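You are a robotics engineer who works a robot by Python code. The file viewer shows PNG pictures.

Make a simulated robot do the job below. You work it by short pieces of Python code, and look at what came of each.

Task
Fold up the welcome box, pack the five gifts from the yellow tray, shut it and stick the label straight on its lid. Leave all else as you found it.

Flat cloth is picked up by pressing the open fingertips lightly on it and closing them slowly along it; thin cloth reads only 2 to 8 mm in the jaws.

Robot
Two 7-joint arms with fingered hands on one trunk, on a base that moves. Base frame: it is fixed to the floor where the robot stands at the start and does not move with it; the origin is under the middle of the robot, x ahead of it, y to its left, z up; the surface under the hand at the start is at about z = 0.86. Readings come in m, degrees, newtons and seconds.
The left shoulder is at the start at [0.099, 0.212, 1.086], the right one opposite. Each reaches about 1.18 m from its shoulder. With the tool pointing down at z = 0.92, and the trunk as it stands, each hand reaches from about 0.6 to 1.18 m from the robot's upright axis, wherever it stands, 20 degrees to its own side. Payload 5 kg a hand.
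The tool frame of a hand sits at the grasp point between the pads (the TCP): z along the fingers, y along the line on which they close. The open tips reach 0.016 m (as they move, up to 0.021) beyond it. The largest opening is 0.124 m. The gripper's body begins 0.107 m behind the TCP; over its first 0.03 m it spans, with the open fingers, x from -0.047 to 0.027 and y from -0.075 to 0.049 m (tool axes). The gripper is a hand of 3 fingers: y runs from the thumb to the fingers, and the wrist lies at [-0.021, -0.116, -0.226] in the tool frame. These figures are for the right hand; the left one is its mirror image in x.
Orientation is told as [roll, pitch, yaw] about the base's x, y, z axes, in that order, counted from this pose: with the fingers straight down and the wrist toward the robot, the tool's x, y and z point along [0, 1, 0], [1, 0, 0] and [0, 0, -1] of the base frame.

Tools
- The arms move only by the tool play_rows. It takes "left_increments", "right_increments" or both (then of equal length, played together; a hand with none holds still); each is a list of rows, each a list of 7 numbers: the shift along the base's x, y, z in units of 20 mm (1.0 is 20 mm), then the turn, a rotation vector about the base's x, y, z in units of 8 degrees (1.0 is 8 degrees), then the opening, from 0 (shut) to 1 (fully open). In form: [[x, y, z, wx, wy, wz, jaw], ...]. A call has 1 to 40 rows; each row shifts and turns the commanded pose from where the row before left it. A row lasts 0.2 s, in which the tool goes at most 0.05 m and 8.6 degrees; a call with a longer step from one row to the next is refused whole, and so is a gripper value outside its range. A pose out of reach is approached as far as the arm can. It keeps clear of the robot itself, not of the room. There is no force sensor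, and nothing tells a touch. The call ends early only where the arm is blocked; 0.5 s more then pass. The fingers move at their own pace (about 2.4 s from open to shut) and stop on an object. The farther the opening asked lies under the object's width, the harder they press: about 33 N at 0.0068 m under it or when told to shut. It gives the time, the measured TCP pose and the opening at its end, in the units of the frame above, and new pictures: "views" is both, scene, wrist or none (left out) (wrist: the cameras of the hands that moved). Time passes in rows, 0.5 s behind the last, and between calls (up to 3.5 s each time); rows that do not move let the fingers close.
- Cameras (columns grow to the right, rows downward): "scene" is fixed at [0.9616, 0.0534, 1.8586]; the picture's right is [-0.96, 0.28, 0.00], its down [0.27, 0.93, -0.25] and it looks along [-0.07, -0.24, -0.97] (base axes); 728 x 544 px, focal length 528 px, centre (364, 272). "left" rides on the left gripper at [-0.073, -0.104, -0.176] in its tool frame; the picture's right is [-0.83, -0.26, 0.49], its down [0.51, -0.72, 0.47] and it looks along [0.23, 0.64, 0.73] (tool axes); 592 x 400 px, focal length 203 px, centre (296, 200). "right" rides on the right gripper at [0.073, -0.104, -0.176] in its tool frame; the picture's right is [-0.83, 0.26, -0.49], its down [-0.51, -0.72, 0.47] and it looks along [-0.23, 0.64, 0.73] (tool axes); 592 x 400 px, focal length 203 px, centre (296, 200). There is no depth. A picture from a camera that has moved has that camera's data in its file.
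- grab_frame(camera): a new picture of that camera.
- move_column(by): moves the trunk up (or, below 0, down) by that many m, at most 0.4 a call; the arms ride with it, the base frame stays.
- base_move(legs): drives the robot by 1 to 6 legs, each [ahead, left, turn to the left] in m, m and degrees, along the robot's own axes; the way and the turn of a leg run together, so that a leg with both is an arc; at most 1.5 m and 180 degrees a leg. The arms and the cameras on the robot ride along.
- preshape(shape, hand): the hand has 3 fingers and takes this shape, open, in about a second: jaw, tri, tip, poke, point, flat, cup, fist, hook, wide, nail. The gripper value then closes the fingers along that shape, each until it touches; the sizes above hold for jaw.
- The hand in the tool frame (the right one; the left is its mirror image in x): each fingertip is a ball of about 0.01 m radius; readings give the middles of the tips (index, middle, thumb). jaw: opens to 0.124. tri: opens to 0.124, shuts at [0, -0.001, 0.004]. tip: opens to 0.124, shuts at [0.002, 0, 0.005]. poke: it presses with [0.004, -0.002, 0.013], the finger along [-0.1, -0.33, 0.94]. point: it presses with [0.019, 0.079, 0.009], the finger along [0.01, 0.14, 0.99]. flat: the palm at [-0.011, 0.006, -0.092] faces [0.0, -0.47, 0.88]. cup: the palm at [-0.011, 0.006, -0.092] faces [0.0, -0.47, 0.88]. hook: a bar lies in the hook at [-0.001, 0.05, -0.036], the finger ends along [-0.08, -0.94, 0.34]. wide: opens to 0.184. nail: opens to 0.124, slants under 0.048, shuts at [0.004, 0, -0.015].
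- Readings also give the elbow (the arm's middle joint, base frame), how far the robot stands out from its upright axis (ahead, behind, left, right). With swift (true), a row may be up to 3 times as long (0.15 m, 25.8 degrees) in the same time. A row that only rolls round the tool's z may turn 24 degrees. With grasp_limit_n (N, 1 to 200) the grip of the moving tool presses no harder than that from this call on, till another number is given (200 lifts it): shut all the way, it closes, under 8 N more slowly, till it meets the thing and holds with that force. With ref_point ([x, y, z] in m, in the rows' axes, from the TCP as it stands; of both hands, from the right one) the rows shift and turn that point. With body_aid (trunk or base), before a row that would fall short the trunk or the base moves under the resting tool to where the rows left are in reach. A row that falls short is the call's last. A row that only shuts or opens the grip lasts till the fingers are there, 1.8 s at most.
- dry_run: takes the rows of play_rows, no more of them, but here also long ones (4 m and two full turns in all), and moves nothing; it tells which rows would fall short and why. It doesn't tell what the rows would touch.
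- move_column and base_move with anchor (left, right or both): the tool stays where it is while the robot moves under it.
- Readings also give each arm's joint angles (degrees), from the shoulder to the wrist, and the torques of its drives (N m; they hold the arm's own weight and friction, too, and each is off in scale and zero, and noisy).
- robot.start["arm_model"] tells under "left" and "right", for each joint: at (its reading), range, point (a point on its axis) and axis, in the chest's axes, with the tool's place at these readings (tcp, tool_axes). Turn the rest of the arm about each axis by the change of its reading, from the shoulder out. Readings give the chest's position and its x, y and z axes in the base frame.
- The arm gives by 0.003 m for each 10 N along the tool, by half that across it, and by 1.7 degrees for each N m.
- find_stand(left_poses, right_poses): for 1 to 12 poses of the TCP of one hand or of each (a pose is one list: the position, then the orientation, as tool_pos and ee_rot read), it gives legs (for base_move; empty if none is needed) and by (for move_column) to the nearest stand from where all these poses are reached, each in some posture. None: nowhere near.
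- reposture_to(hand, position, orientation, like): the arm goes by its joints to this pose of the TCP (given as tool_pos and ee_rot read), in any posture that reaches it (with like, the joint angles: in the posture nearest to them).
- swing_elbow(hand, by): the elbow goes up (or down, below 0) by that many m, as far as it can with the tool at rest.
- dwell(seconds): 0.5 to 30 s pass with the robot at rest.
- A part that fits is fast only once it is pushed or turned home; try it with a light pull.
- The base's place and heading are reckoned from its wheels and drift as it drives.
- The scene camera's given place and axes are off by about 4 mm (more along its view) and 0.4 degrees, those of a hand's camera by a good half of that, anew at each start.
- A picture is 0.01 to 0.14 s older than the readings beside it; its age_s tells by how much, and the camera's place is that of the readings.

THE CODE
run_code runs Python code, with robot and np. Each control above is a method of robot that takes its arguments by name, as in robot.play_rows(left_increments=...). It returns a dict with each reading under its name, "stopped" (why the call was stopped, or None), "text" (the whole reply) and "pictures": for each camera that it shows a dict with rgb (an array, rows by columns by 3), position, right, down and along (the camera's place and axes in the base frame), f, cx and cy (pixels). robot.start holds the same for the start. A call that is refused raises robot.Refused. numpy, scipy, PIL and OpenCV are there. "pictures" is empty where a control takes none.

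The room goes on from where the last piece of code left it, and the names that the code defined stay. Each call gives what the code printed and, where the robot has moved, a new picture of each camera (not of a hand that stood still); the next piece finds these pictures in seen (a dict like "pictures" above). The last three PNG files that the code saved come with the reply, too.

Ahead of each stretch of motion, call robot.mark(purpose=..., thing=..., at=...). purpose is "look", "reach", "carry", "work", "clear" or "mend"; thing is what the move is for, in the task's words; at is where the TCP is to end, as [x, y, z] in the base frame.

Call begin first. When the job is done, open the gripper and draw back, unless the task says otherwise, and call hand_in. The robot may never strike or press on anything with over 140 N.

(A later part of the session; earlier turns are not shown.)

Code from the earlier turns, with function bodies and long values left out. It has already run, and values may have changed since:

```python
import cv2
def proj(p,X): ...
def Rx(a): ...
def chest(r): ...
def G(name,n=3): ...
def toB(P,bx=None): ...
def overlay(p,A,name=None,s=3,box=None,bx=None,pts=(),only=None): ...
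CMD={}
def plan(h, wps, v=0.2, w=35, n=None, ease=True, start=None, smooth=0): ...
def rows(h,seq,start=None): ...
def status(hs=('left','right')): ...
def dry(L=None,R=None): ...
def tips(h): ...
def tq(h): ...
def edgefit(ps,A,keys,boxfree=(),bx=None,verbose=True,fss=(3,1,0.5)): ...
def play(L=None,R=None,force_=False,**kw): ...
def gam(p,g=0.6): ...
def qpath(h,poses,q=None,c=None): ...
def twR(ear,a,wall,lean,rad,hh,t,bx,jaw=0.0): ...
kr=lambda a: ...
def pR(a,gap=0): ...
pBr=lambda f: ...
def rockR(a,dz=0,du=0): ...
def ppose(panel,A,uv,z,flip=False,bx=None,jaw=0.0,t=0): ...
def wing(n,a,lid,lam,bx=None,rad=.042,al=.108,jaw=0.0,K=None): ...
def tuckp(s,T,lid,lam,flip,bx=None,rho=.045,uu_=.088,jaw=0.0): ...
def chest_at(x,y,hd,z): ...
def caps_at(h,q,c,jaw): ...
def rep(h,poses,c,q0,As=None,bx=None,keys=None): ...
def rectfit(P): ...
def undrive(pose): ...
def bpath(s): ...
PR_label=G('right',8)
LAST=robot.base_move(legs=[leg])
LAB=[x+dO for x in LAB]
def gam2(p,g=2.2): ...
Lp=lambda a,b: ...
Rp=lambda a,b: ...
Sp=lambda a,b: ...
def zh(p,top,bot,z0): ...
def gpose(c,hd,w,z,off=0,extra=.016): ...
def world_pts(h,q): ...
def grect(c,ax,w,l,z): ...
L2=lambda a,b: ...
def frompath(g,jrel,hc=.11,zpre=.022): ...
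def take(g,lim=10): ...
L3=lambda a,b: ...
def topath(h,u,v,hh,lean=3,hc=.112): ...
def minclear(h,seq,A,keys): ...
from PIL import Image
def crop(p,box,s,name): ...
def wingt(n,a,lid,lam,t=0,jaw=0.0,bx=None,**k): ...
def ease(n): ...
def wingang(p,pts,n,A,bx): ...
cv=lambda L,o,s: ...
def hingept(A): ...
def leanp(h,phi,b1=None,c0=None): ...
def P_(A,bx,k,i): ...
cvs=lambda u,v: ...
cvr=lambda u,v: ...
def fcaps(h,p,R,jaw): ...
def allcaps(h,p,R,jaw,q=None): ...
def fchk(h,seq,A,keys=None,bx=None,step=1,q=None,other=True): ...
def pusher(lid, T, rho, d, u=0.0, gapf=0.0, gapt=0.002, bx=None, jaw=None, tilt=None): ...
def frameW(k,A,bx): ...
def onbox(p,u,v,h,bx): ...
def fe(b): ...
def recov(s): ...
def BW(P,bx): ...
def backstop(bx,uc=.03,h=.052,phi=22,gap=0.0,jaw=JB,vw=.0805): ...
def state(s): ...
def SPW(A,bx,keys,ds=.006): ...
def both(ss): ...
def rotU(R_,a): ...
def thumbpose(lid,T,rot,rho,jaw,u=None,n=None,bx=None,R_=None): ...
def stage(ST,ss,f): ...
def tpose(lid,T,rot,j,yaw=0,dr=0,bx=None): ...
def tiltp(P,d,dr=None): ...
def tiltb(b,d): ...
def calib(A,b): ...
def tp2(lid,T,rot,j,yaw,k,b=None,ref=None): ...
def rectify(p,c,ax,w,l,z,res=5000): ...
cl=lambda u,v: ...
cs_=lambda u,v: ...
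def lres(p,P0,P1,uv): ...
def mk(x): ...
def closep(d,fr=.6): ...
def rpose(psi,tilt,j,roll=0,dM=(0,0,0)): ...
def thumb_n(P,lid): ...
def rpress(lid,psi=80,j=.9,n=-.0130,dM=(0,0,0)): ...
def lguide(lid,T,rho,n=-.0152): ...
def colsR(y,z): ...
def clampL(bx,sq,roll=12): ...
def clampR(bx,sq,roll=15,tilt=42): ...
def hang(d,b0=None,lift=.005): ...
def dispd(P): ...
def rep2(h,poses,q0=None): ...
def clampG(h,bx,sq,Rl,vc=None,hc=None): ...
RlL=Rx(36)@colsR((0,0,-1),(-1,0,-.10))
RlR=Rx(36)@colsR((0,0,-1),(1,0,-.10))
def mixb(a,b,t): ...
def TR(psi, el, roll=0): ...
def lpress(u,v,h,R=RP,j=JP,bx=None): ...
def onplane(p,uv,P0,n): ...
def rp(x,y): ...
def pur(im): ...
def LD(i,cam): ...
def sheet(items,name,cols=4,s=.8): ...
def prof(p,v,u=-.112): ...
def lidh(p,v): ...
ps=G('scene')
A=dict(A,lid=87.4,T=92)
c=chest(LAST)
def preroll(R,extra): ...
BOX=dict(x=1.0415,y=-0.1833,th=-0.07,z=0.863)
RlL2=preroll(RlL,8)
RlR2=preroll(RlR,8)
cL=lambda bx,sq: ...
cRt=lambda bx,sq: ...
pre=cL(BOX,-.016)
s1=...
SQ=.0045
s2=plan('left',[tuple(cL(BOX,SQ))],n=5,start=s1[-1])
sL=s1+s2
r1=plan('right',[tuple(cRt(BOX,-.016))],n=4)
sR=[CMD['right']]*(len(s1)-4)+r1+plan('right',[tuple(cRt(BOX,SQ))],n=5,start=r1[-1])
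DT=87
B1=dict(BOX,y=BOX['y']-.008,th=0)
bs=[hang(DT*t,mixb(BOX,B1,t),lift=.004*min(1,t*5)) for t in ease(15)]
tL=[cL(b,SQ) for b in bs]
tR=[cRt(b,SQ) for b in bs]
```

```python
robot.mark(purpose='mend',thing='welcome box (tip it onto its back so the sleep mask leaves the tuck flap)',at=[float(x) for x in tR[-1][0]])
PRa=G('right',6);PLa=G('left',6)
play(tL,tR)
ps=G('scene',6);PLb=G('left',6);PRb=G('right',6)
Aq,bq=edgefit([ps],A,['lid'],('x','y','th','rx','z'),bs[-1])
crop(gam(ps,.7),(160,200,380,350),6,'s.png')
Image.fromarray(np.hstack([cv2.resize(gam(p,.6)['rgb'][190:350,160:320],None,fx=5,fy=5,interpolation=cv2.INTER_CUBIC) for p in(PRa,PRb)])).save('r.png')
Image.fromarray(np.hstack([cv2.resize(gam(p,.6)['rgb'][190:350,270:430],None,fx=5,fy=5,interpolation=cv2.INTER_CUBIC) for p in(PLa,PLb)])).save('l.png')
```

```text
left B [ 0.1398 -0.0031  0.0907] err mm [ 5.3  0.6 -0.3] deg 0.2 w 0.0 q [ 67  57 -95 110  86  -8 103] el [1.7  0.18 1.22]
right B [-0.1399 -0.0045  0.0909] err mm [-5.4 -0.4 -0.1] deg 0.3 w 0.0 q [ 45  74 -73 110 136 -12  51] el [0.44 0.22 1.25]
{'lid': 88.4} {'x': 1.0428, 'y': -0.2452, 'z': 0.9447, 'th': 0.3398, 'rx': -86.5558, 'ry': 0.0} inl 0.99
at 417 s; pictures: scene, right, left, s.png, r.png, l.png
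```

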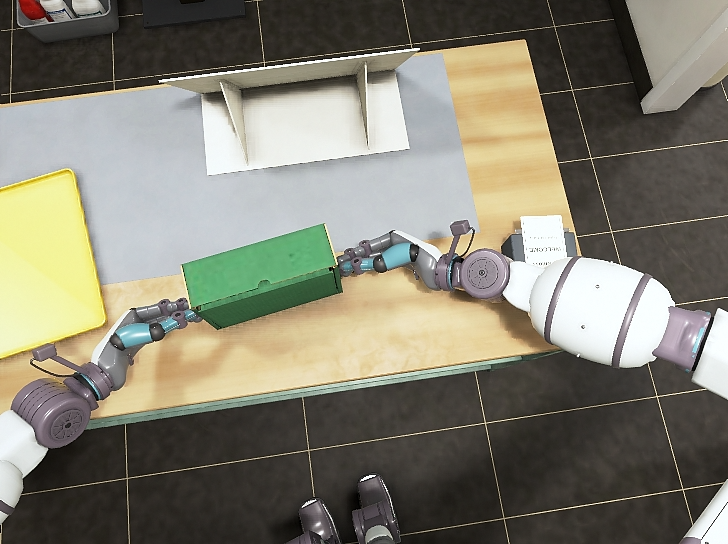

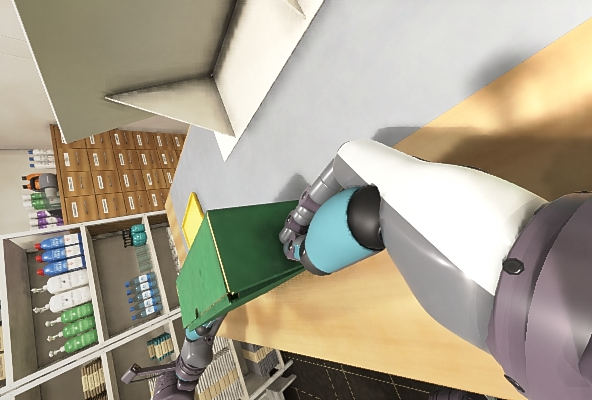

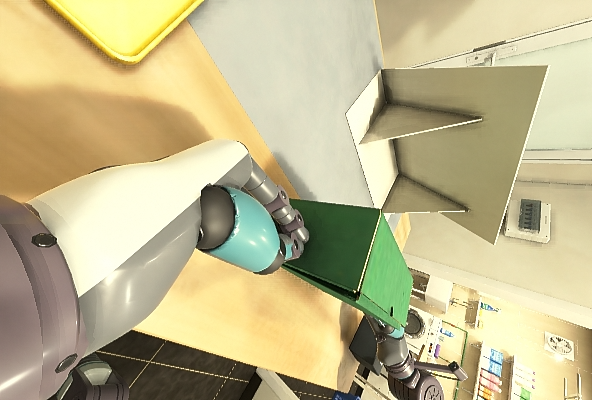

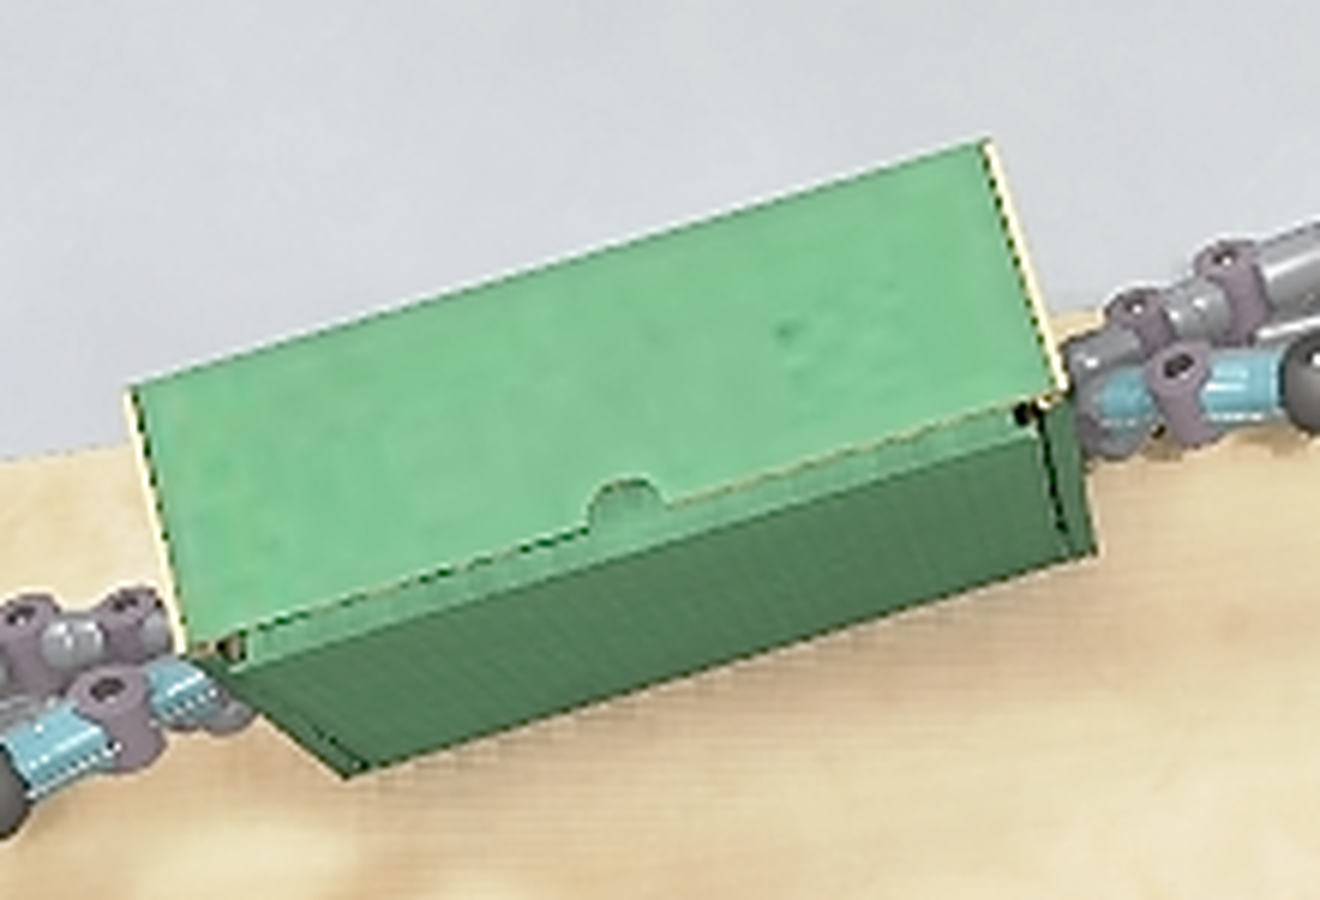

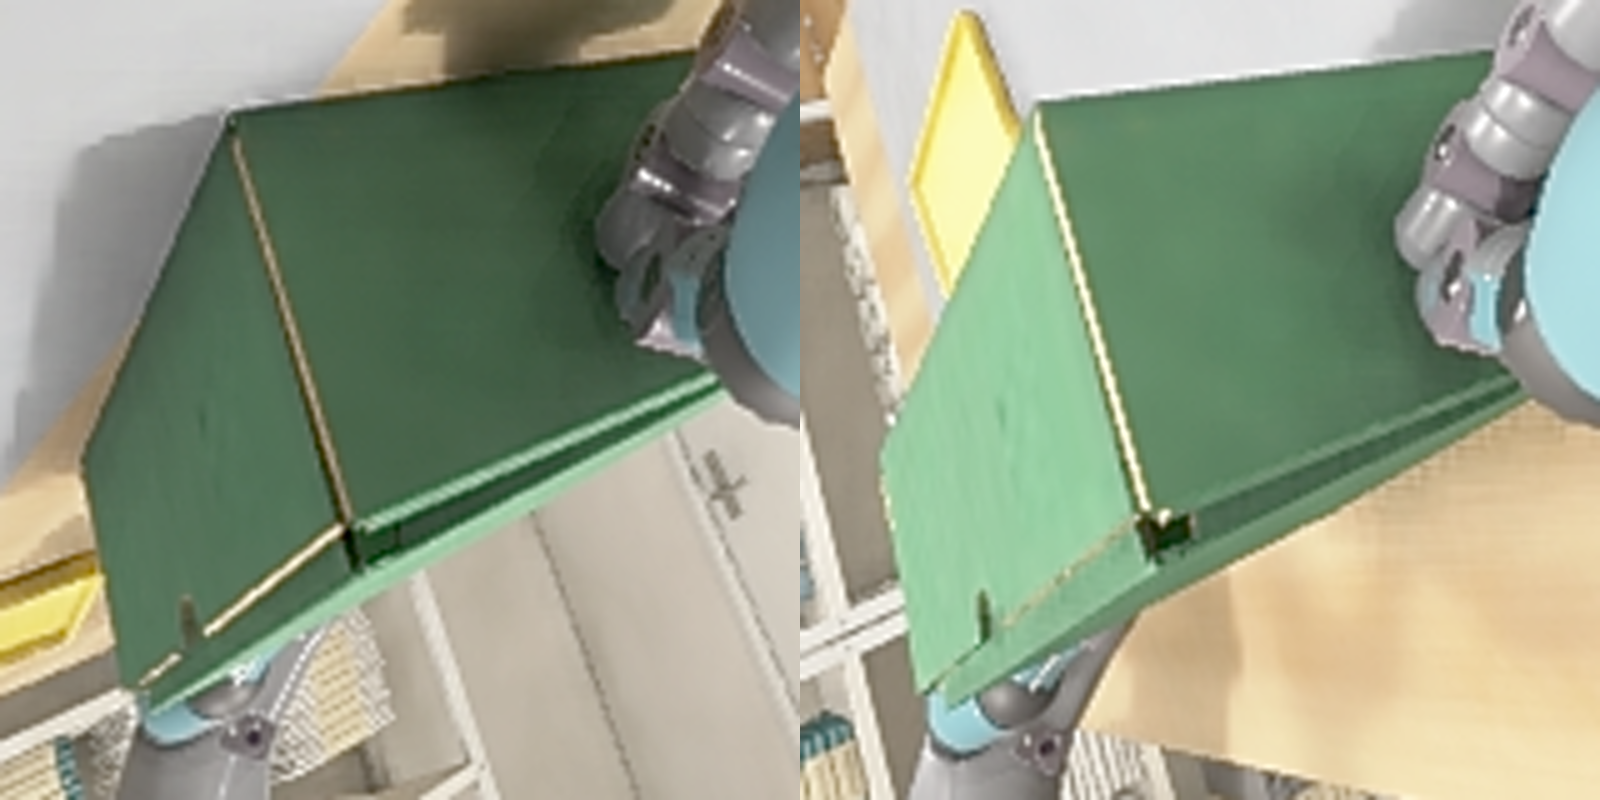

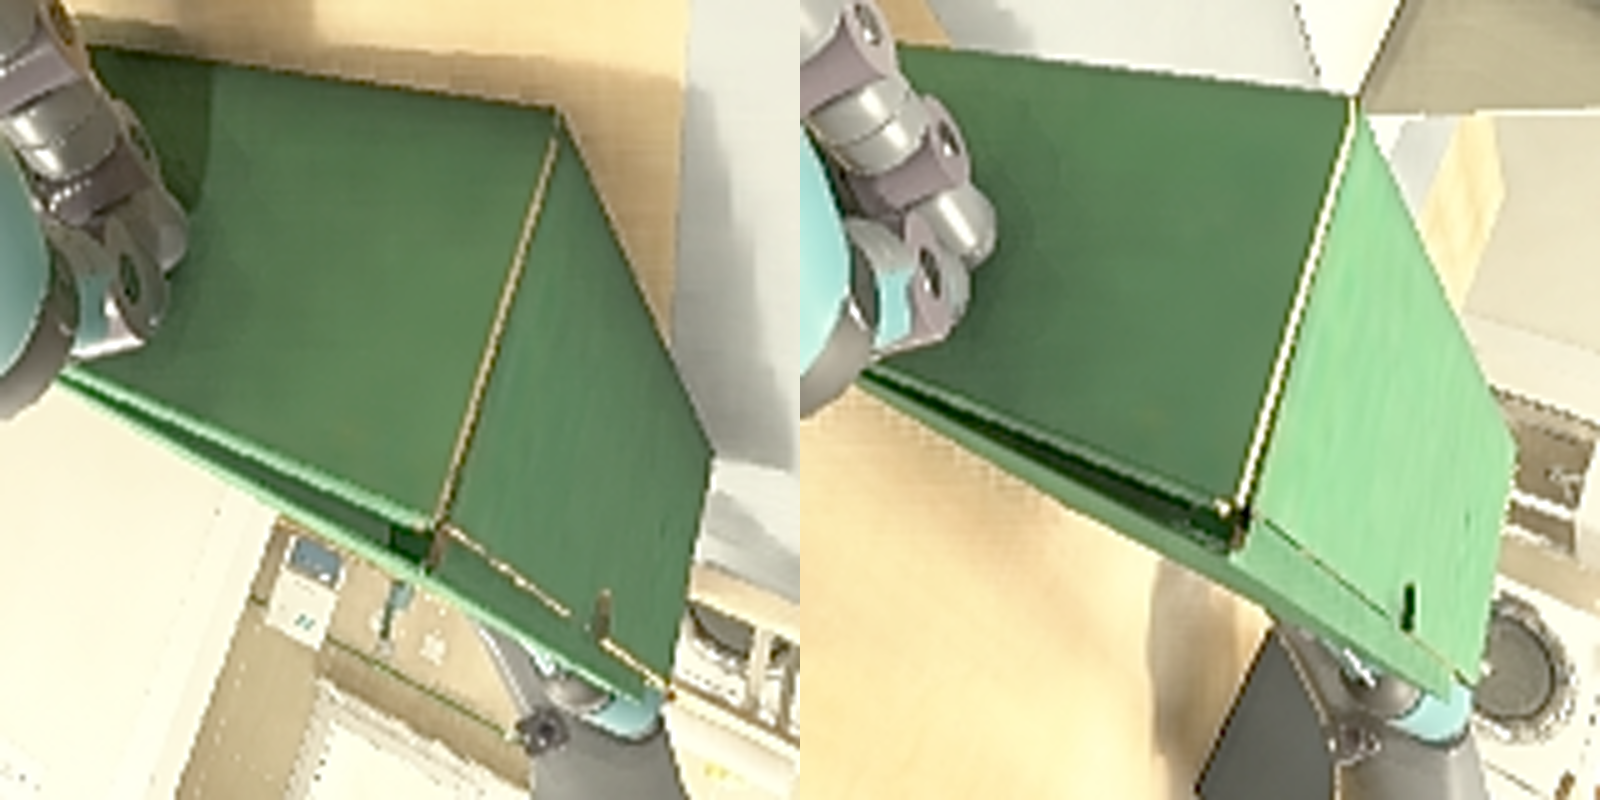

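```python
B2=dict(B1)
bs=[hang(DT*(1-t),B2,lift=.004*min(1,(1-t)*5)) for t in ease(15)]
tL=[cL(b,SQ) for b in bs];tR=[cRt(b,SQ) for b in bs]
robot.mark(purpose='carry',thing='welcome box (set it level on the table)',at=[float(x) for x in tR[-1][0]])
play(tL,tR)
ps=G('scene')
Aq,bq=edgefit([ps],A,[],('x','y','th','rx'),B2)
overlay(ps,Aq,'s.png',4,(130,180,450,420),bq)
```

```text
left B [ 0.1408 -0.0151  0.0573] err mm [ 6.3 -0.3  1.2] deg 0.2 w 0.0 q [ 74  40 -95  77 140 -76 123] el [1.61 0.07 1.22]
right B [-0.1391 -0.0163  0.0565] err mm [-4.6 -1.1  0.4] deg 0.5 w 0.0 q [ 73  57 -97  80 144 -77 116] el [0.52 0.07 1.25]
{} {'x': 1.0448, 'y': -0.1896, 'th': 0.2548, 'z': 0.863, 'rx': 0.8277, 'ry': 0.0} inl 0.82
at 420 s; pictures: scene, right, left, s.png
```

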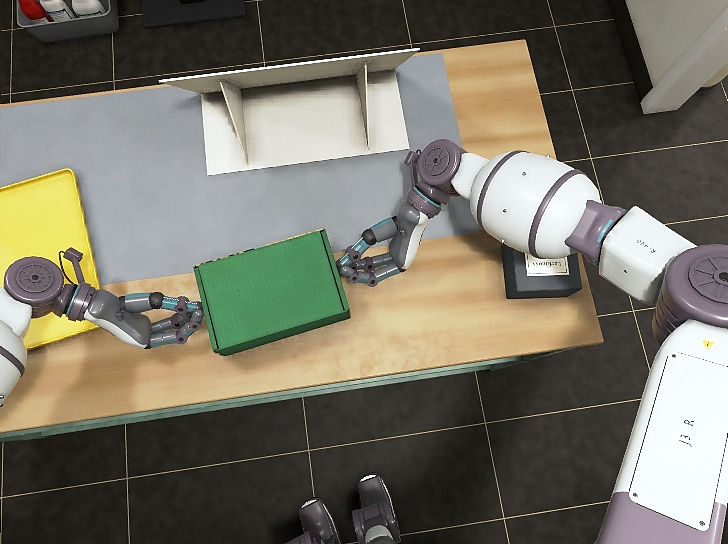

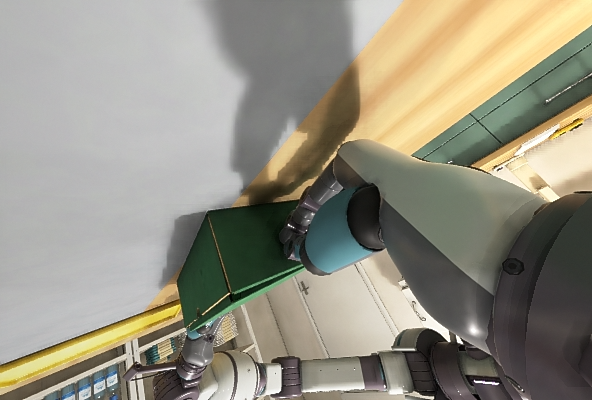

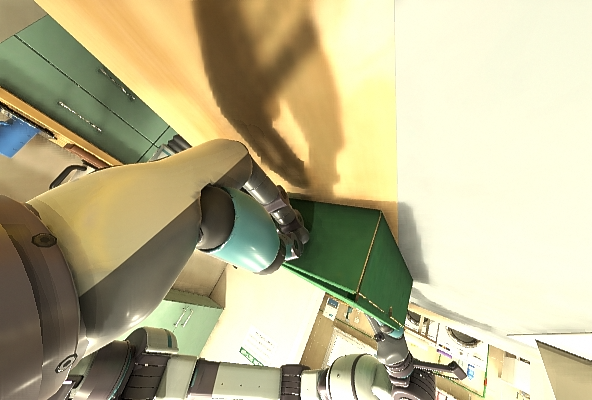

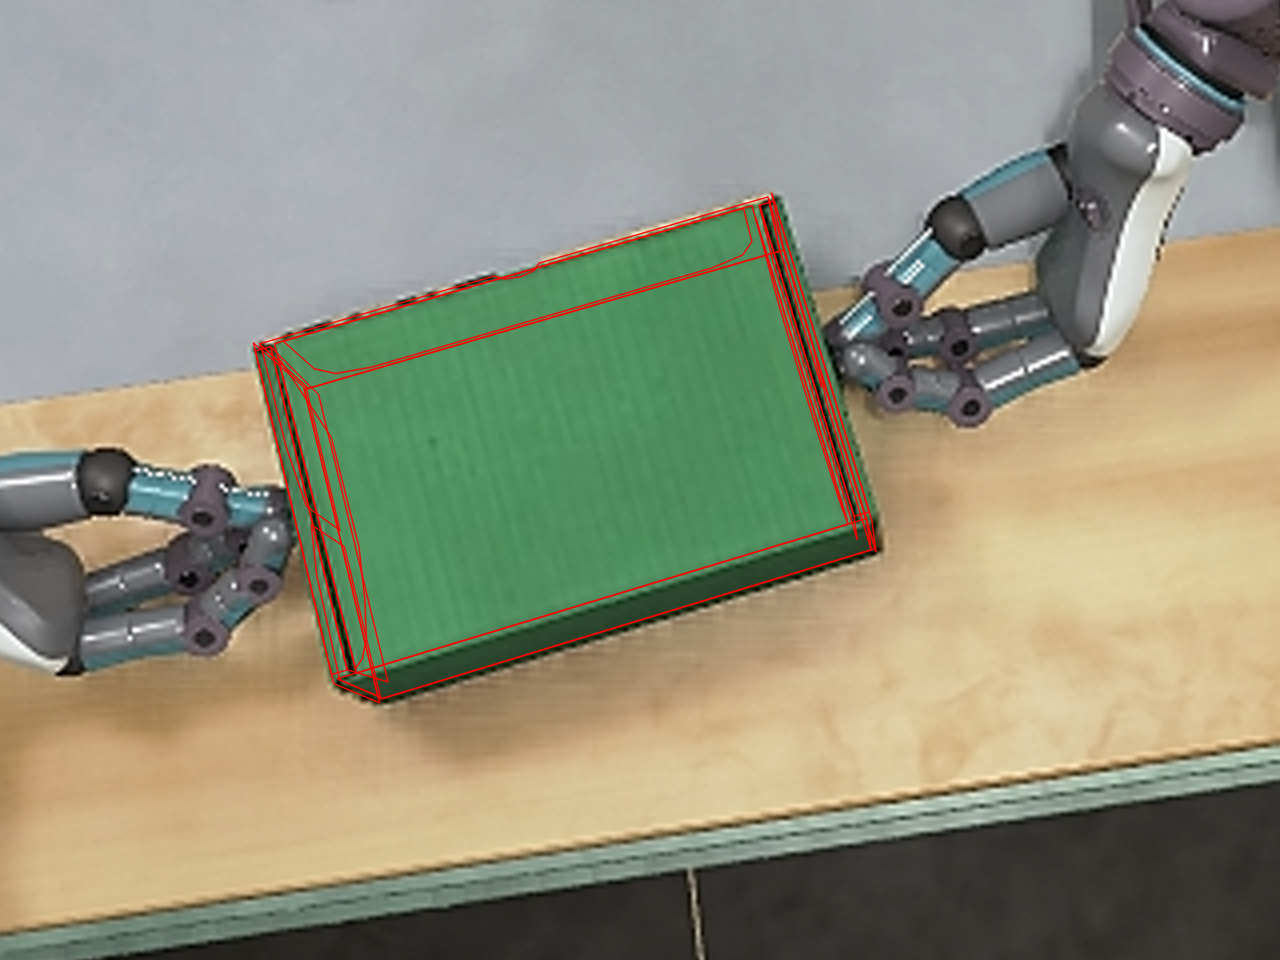

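```python
BOX=dict(x=1.0432,y=-0.1905,th=0.2,z=0.863)
relL=cL(B2,-.012);relR=cRt(B2,-.014)
over=lpress(0,-.058,.105)
r1=plan('left',[(*relL,.05)],n=3)
s2=plan('left',[(relL[0]+[0.008,-.005,.075],TR(180,12,-28),.2),(over[0]+[.06,0,.026],TR(180,32,-5),.5),(*over,.12),(*lpress(0,-.058,.092),.06)],v=.2,w=38,smooth=2,start=r1[-1])
sL=r1+s2;sR=plan('right',[(*relR,.06)])
_=fchk('left',sL,A,step=2)
robot.mark(purpose='reach',thing='lid of the welcome box',at=[float(x) for x in sL[-1][0]])
ok=play(sL,sR)
PRa=G('right',6);t0=tq('left')
tg=lpress(0,-.058,.0785)
robot.mark(purpose='work',thing='lid of the welcome box (press it shut)',at=[float(x) for x in tg[0]])
if ok: play(plan('left',[(*tg,.02)]))
print(tq('left')-t0)
PRb=G('right',6)
Image.fromarray(np.hstack([cv2.resize(gam(p,.6)['rgb'][190:350,160:320],None,fx=5,fy=5,interpolation=cv2.INTER_CUBIC) for p in(PRa,PRb)])).save('r.png')
print(toB(tips('left')[0]),toB(tips('left')[1]))
for p in(PRa,PRb): print([lidh(p,v) for v in(-.066,-.05,-.03,-.01)])
```

```text
0 [ 0.137 -0.008  0.056] 0.0 [ 74  39 -95  77 140 -76 124] 0.0 [(-0.001, 't0', 'L1'), (0.001, 't0', 'FL')] (0.316, 'thumb1', 'thumb1') low 0.021 eas 0.32
2 [ 0.149 -0.008  0.056] 0.0 [ 74  40 -95  76 140 -77 123] 0.0 [(0.011, 't0', 'L1'), (0.013, 't0', 'FL')] (0.329, 'thumb1', 'thumb1') low 0.021 eas 0.33
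4 [ 0.152 -0.011  0.088] 0.07 [ 77  43 -95  83 136 -72 126] 0.0 [(0.018, 'i0', 'L1'), (0.018, 'm0', 'L1')] (0.332, 'thumb1', 'thumb1') low 0.05 eas 0.31
6 [ 0.138 -0.018  0.131] 0.23 [ 84  46 -97  94 125 -63 132] 0.0 [(0.022, 'i0', 'L1'), (0.022, 'i0', 'L2')] (0.324, 'thumb1', 'thumb1') low 0.087 eas 0.28
8 [ 0.088 -0.034  0.159] 0.37 [  91   41 -100   98  113  -61  141] 0.0 [(0.031, 'i0', 'WL'), (0.031, 'i0', 'lid')] (0.282, 'thumb1', 'thumb1') low 0.114 eas 0.22
10 [ 0.035 -0.047  0.172] 0.5 [  97   34 -103  101  100  -60  150] 0.0 [(0.04, 'i0', 'lid'), (0.04, 'idx1', 'lid')] (0.237, 'thumb1', 'thumb1') low 0.128 eas 0.2
12 [-0.006 -0.049  0.161] 0.57 [  98   28 -105   99   96  -60  155] 0.0 [(0.026, 'i0', 'lid'), (0.028, 'm0', 'lid')] (0.195, 'thumb1', 'thumb1') low 0.115 eas 0.19
14 [-0.024 -0.049  0.146] 0.6 [  97   25 -106   98   93  -60  156] 0.0 [(0.011, 'i0', 'lid'), (0.012, 'm0', 'lid')] (0.17, 'thumb1', 'thumb1') low 0.099 eas 0.19
15 [-0.025 -0.049  0.141] 0.6 [  97   25 -106   98   93  -60  156] 0.0 [(0.006, 'i0', 'lid'), (0.007, 'm0', 'lid')] (0.166, 'thumb1', 'thumb1') low 0.095 eas 0.19
left B [-0.0229 -0.0501  0.1424] err mm [ 1.9 -0.7  1. ] deg 0.2 w 0.0743 q [  98   25 -108   98   94  -59  156] el [ 1.51 -0.03  1.37]
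right B [-0.1563 -0.0079  0.0554] err mm [-1.6 -0.6 -0.7] deg 0.3 w 0.0 q [ 73  57 -96  79 144 -78 116] el [0.52 0.07 1.25]
left B [-0.0221 -0.049   0.1286] err mm [2.7 0.4 0.7] deg 0.2 w 0.074 q [  98   25 -109   98   94  -58  156] el [ 1.51 -0.04  1.36]
[-0.57  0.65 -0.35  1.78 -0.06 -0.1  -0.11]
[ 0.0031 -0.0581  0.0882] [ 0.0023 -0.0343  0.0889]
[(np.float64(79.02), np.float64(84.66), np.float64(5.64)), (np.float64(79.07), np.float64(84.03), np.float64(4.96)), (np.float64(79.15), np.float64(83.23), np.float64(4.08)), (np.float64(79.21), np.float64(82.17), np.float64(2.96))]
[(np.float64(86.08), np.float64(87.28), np.float64(1.2)), (np.float64(86.28), np.float64(87.51), np.float64(1.23)), (np.float64(84.45), np.float64(85.87), np.float64(1.42)), (np.float64(82.85), np.float64(84.65), np.float64(1.8))]
at 426 s; pictures: scene, right, left, r.png
```

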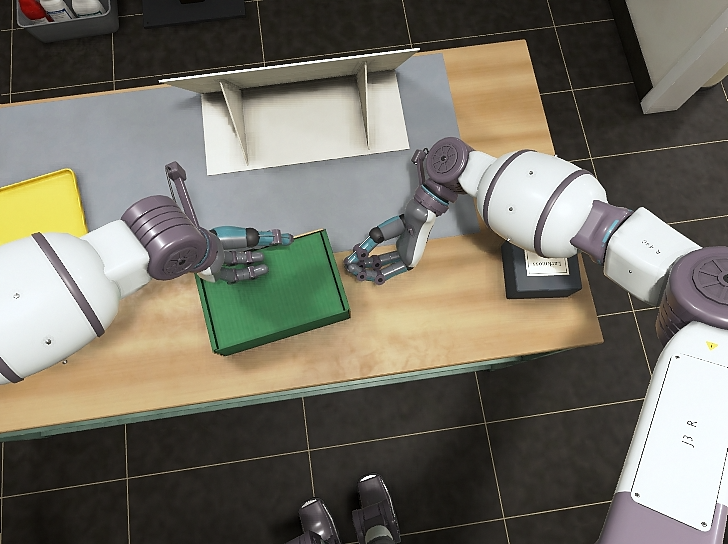

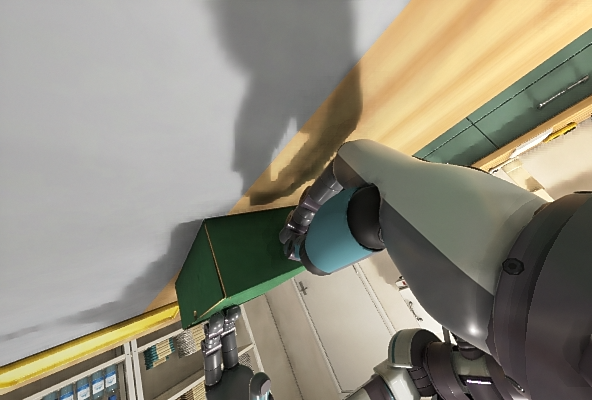

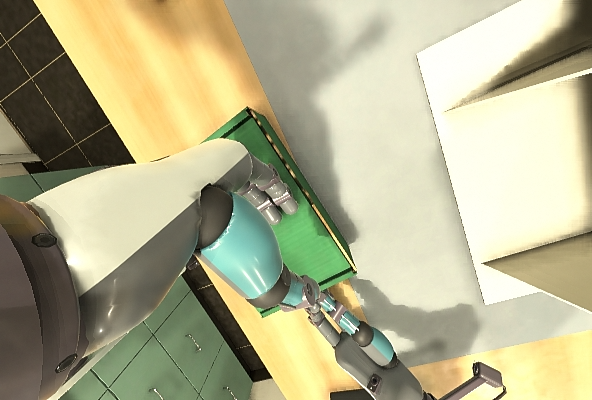

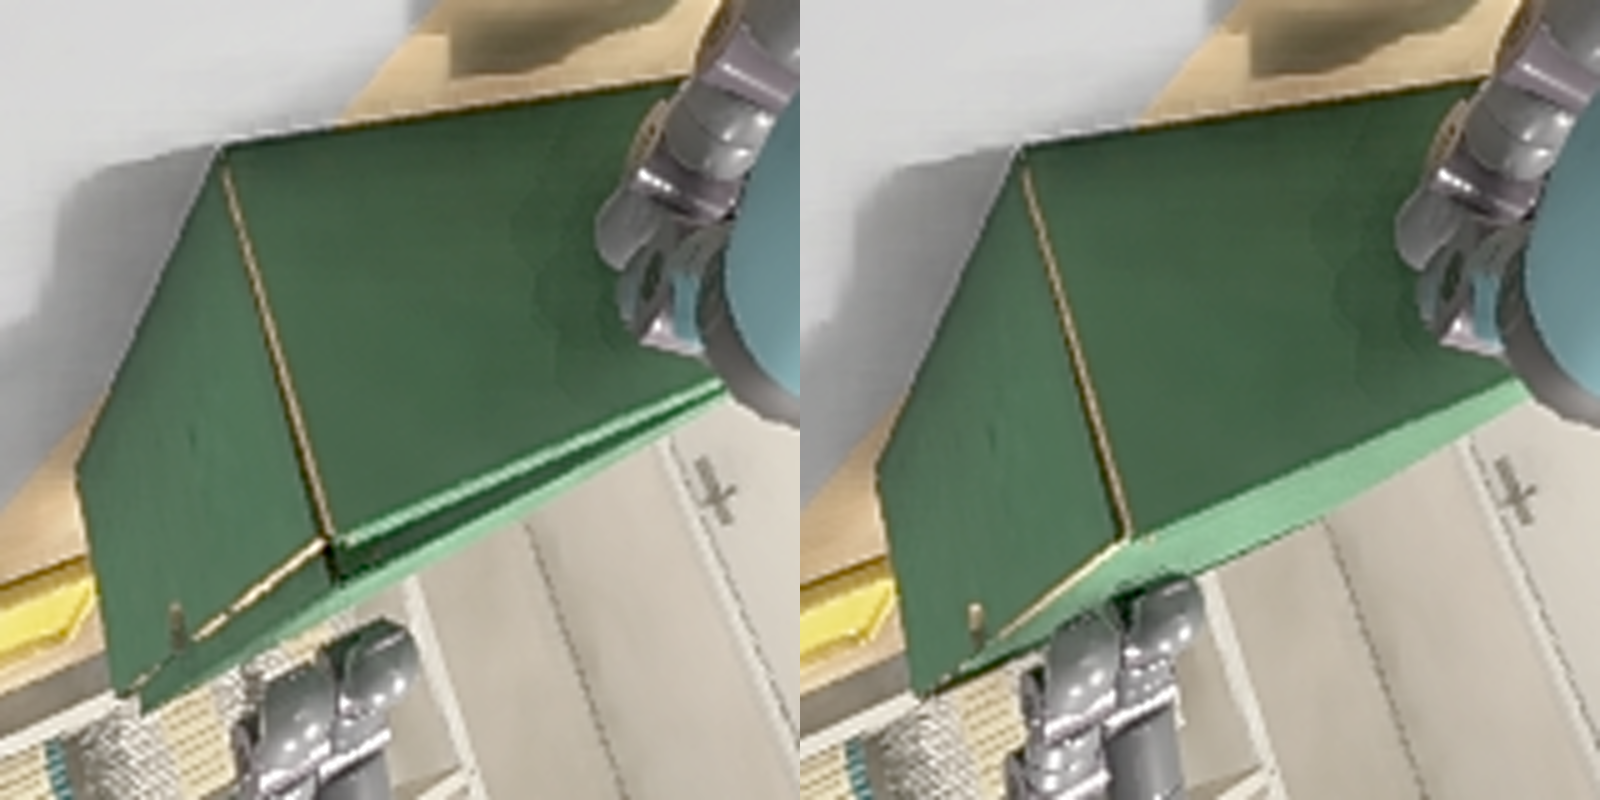

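```python
p=PR_label
uv=proj(p,np.array(LAB));print(uv)
x0,y0=(uv.min(0)-45).astype(int);x1,y1=(uv.max(0)+45).astype(int)
crop(p,(max(x0,0),max(y0,0),min(x1,592),min(y1,400)),7,'a.png')
ims=[]
for i,cam,box in((864,'right',(380,320,520,400)),(977,'left',(370,190,470,290)),(1013,'left',(400,210,500,310))):
    q=LD(i,cam);ims.append(cv2.resize(q['rgb'][box[1]:box[3],box[0]:box[2]],(int(600*(box[2]-box[0])/(box[3]-box[1])),600),interpolation=cv2.INTER_CUBIC))
Image.fromarray(np.hstack(ims)).save('b.png')
```

```text
[[268.0772 262.1833]
 [254.843  317.8603]
 [163.9406 295.1362]
 [194.0852 235.8542]]
at 426 s; pictures: a.png
```

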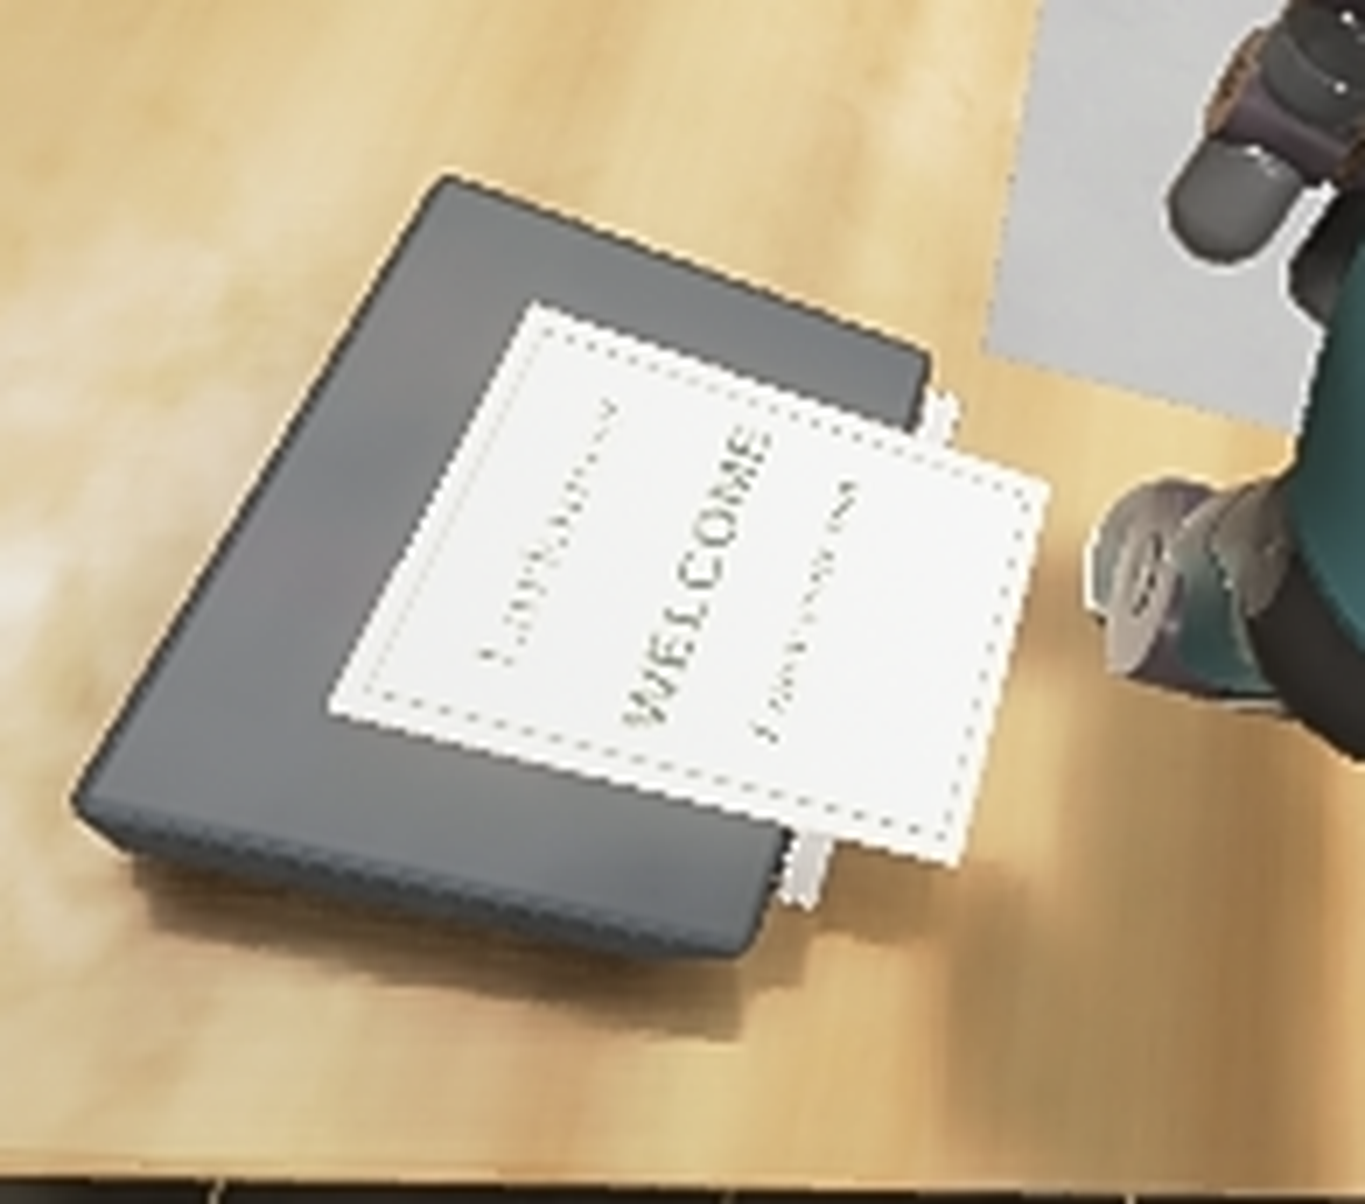

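View /workdir/runs/start0/b.png

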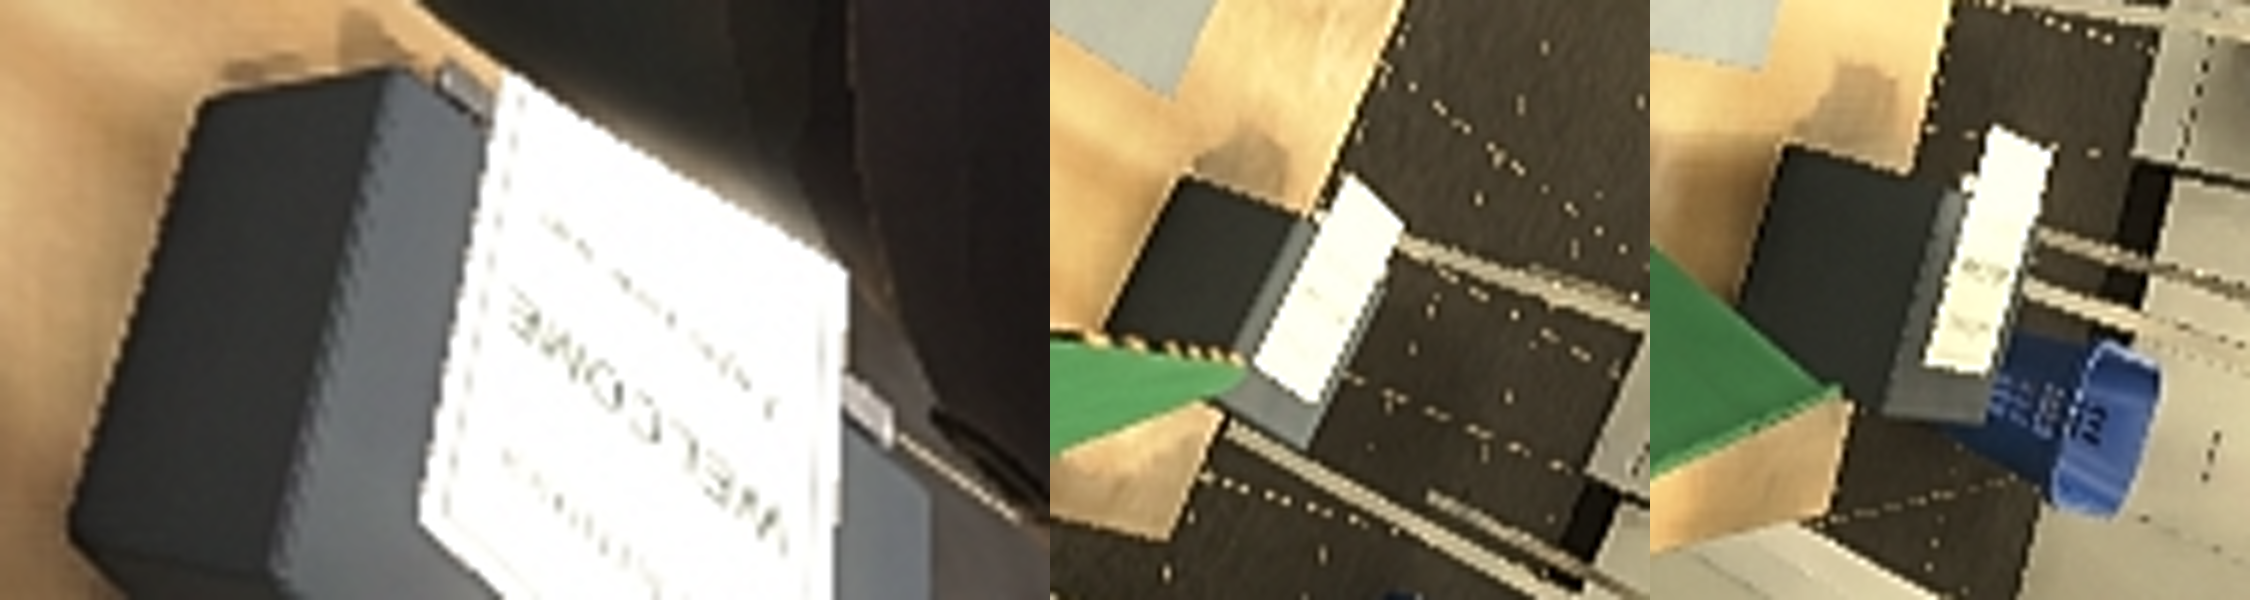

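```python
A=dict(A,lid=90.6,T=90)
e=np.array([.2597,.9657,0]);w_=np.array([.9657,-.2597,0])
pg=LAB[1]+e*.010+w_*.016;pg[2]=.934;print(pg)
RG=TR(-15,0,0)
hi=pg-e*.062+[0,0,.036]
sR=plan('right',[([.86,-.215,.955],TR(0,0,30),0),([.69,-.262,.988],TR(-8,0,12),0),(hi,RG,0)],v=.22,w=38,smooth=2)
wait=lpress(.085,-.005,.112)
sL=plan('left',[(*lpress(.003,-.056,.095),.06),tuple(wait)],v=.12,smooth=1)
print(len(sR),len(sL),dry(sL,sR))
rep2('right',sR[::2]+[sR[-1]])
print(robot.dry_run(right_increments=rows('right',sR+plan('right',[(pg-e*.04,RG,.2),(pg,RG,.2)],start=sR[-1])))['text'])
```

```text
[ 0.5063 -0.163   0.934 ]
13 8 every row is in reach
left fingertips at the last pose, as now bent (base frame): [[1.13, -0.195, 0.985], [1.13, -0.17, 0.985], [1.072, -0.186, 1.061]]
right fingertips at the last pose, as now bent (base frame): [[0.492, -0.233, 0.964], [0.495, -0.21, 0.967], [0.491, -0.223, 0.973]]
r [73, 58, -96, 80, 144, -78, 115] 0.0 [(np.float64(0.025), 'idx1'), (np.float64(0.026), 'hand'), (np.float64(0.032), 'i0')] disp (np.float64(0.086), 'fore')
r [72, 64, -93, 83, 144, -72, 105] 0.0 [(np.float64(0.042), 'idx1'), (np.float64(0.043), 'hand'), (np.float64(0.052), 'i0')] disp (np.float64(0.068), 'neck')
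r [72, 69, -91, 81, 145, -70, 98] 0.0 [(np.float64(0.063), 'hand'), (np.float64(0.063), 'idx1'), (np.float64(0.071), 'i0')] disp (np.float64(0.034), 'hand')
r [70, 72, -89, 76, 147, -70, 88] 0.0 [(np.float64(0.065), 'hand'), (np.float64(0.066), 'idx1'), (np.float64(0.072), 'mid1')] disp (np.float64(0.01), 'hand')
r [68, 76, -88, 71, 150, -71, 79] 0.0 [(np.float64(0.069), 'hand'), (np.float64(0.071), 'idx1'), (np.float64(0.075), 'mid1')] disp (np.float64(0.003), 'hand')
r [65, 78, -87, 64, 154, -72, 69] 0.0 [(np.float64(0.066), 'hand'), (np.float64(0.069), 'idx1'), (np.float64(0.07), 'mid1')] disp (np.float64(0.001), 'mid1')
r [63, 78, -87, 59, 157, -74, 64] 0.0 [(np.float64(0.058), 'hand'), (np.float64(0.061), 'mid1'), (np.float64(0.062), 'idx1')] disp (np.float64(0.003), 'mid1')
r [63, 78, -87, 59, 157, -74, 64] 0.0 [(np.float64(0.058), 'hand'), (np.float64(0.061), 'mid1'), (np.float64(0.062), 'idx1')] disp (np.float64(0.003), 'mid1')
every row is in reach
right fingertips at the last pose, as now bent (base frame): [[0.508, -0.173, 0.928], [0.511, -0.15, 0.931], [0.508, -0.163, 0.937]]
at 426 s; pictures: scene
```

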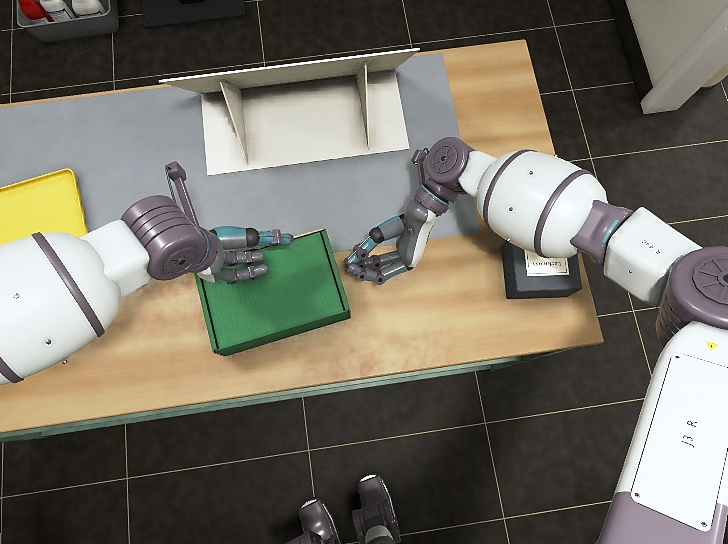

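```python
hi=pg-e*.064+[0,0,.046]
sR=plan('right',[([.86,-.218,.962],TR(0,0,30),0),([.70,-.27,1.008],TR(-8,0,12),0),([.56,-.255,1.002],TR(-13,0,3),0),(hi,RG,0)],v=.22,w=38,smooth=2)
rep2('right',sR[3::2]+[sR[-1]])
robot.mark(purpose='reach',thing='label',at=[float(x) for x in pg])
ok=play(sL,sR)
if ok:
    LAST=robot.preshape(shape='tip',hand='right');CMD['right'][2]=1.0
    print(LAST['right_fingertips'],LAST['right_width']);status()
ps=G('scene',5);pr=G('right',5);pl=G('left',5)
crop(ps,(440,160,680,330),5,'s.png')
Image.fromarray(cv2.resize(pr['rgb'],None,fx=2.5,fy=2.5,interpolation=cv2.INTER_CUBIC)).save('r.png')
Image.fromarray(cv2.resize(pl['rgb'],None,fx=2,fy=2,interpolation=cv2.INTER_CUBIC)).save('l.png')
```

```text
r [73, 66, -91, 83, 144, -71, 102] 0.0 [(np.float64(0.07), 'hand'), (np.float64(0.07), 'idx1'), (np.float64(0.074), 'i0')] disp (np.float64(0.076), 'hand')
r [73, 71, -89, 79, 145, -70, 94] 0.0 [(np.float64(0.091), 'hand'), (np.float64(0.092), 'idx1'), (np.float64(0.096), 'i0')] disp (np.float64(0.039), 'hand')
r [71, 74, -88, 74, 147, -71, 85] 0.0 [(np.float64(0.087), 'hand'), (np.float64(0.089), 'idx1'), (np.float64(0.093), 'mid1')] disp (np.float64(0.03), 'hand')
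r [68, 77, -87, 68, 151, -72, 75] 0.0 [(np.float64(0.083), 'hand'), (np.float64(0.086), 'idx1'), (np.float64(0.088), 'mid1')] disp (np.float64(0.016), 'hand')
r [65, 79, -87, 62, 155, -73, 67] 0.0 [(np.float64(0.074), 'hand'), (np.float64(0.078), 'idx1'), (np.float64(0.078), 'mid1')] disp (np.float64(0.008), 'mid1')
r [64, 78, -87, 59, 156, -75, 65] 0.0 [(np.float64(0.065), 'hand'), (np.float64(0.069), 'idx1'), (np.float64(0.069), 'mid1')] disp (np.float64(0.005), 'mid1')
left B [0.0627 0.004  0.1616] err mm [2.5 0.4 0.2] deg 0.1 w 0.0747 q [ 101   37 -109  111   93  -59  156] el [1.59 0.02 1.39]
right B [-0.555  -0.0338  0.1179] err mm [-1.4 -1.4  0.9] deg 0.1 w 0.0 q [ 65  78 -88  59 157 -75  65] el [0.42 0.21 1.31]
[[0.0008, 0.0666, 0.0047], [-0.013, -0.005, -0.055], [-0.0001, -0.0659, 0.0035]] 0.1125
left B [0.0627 0.0041 0.1619] err mm [2.5 0.5 0.5] deg 0.2 w 0.0747 q [ 101   37 -109  110   93  -59  156] el [1.59 0.02 1.39]
right B [-0.555  -0.0334  0.118 ] err mm [-1.4 -1.   1. ] deg 0.1 w 0.1125 q [ 65  78 -88  59 156 -75  65] el [0.42 0.21 1.31]
at 435 s; pictures: scene, right, left, s.png, r.png, l.png
```

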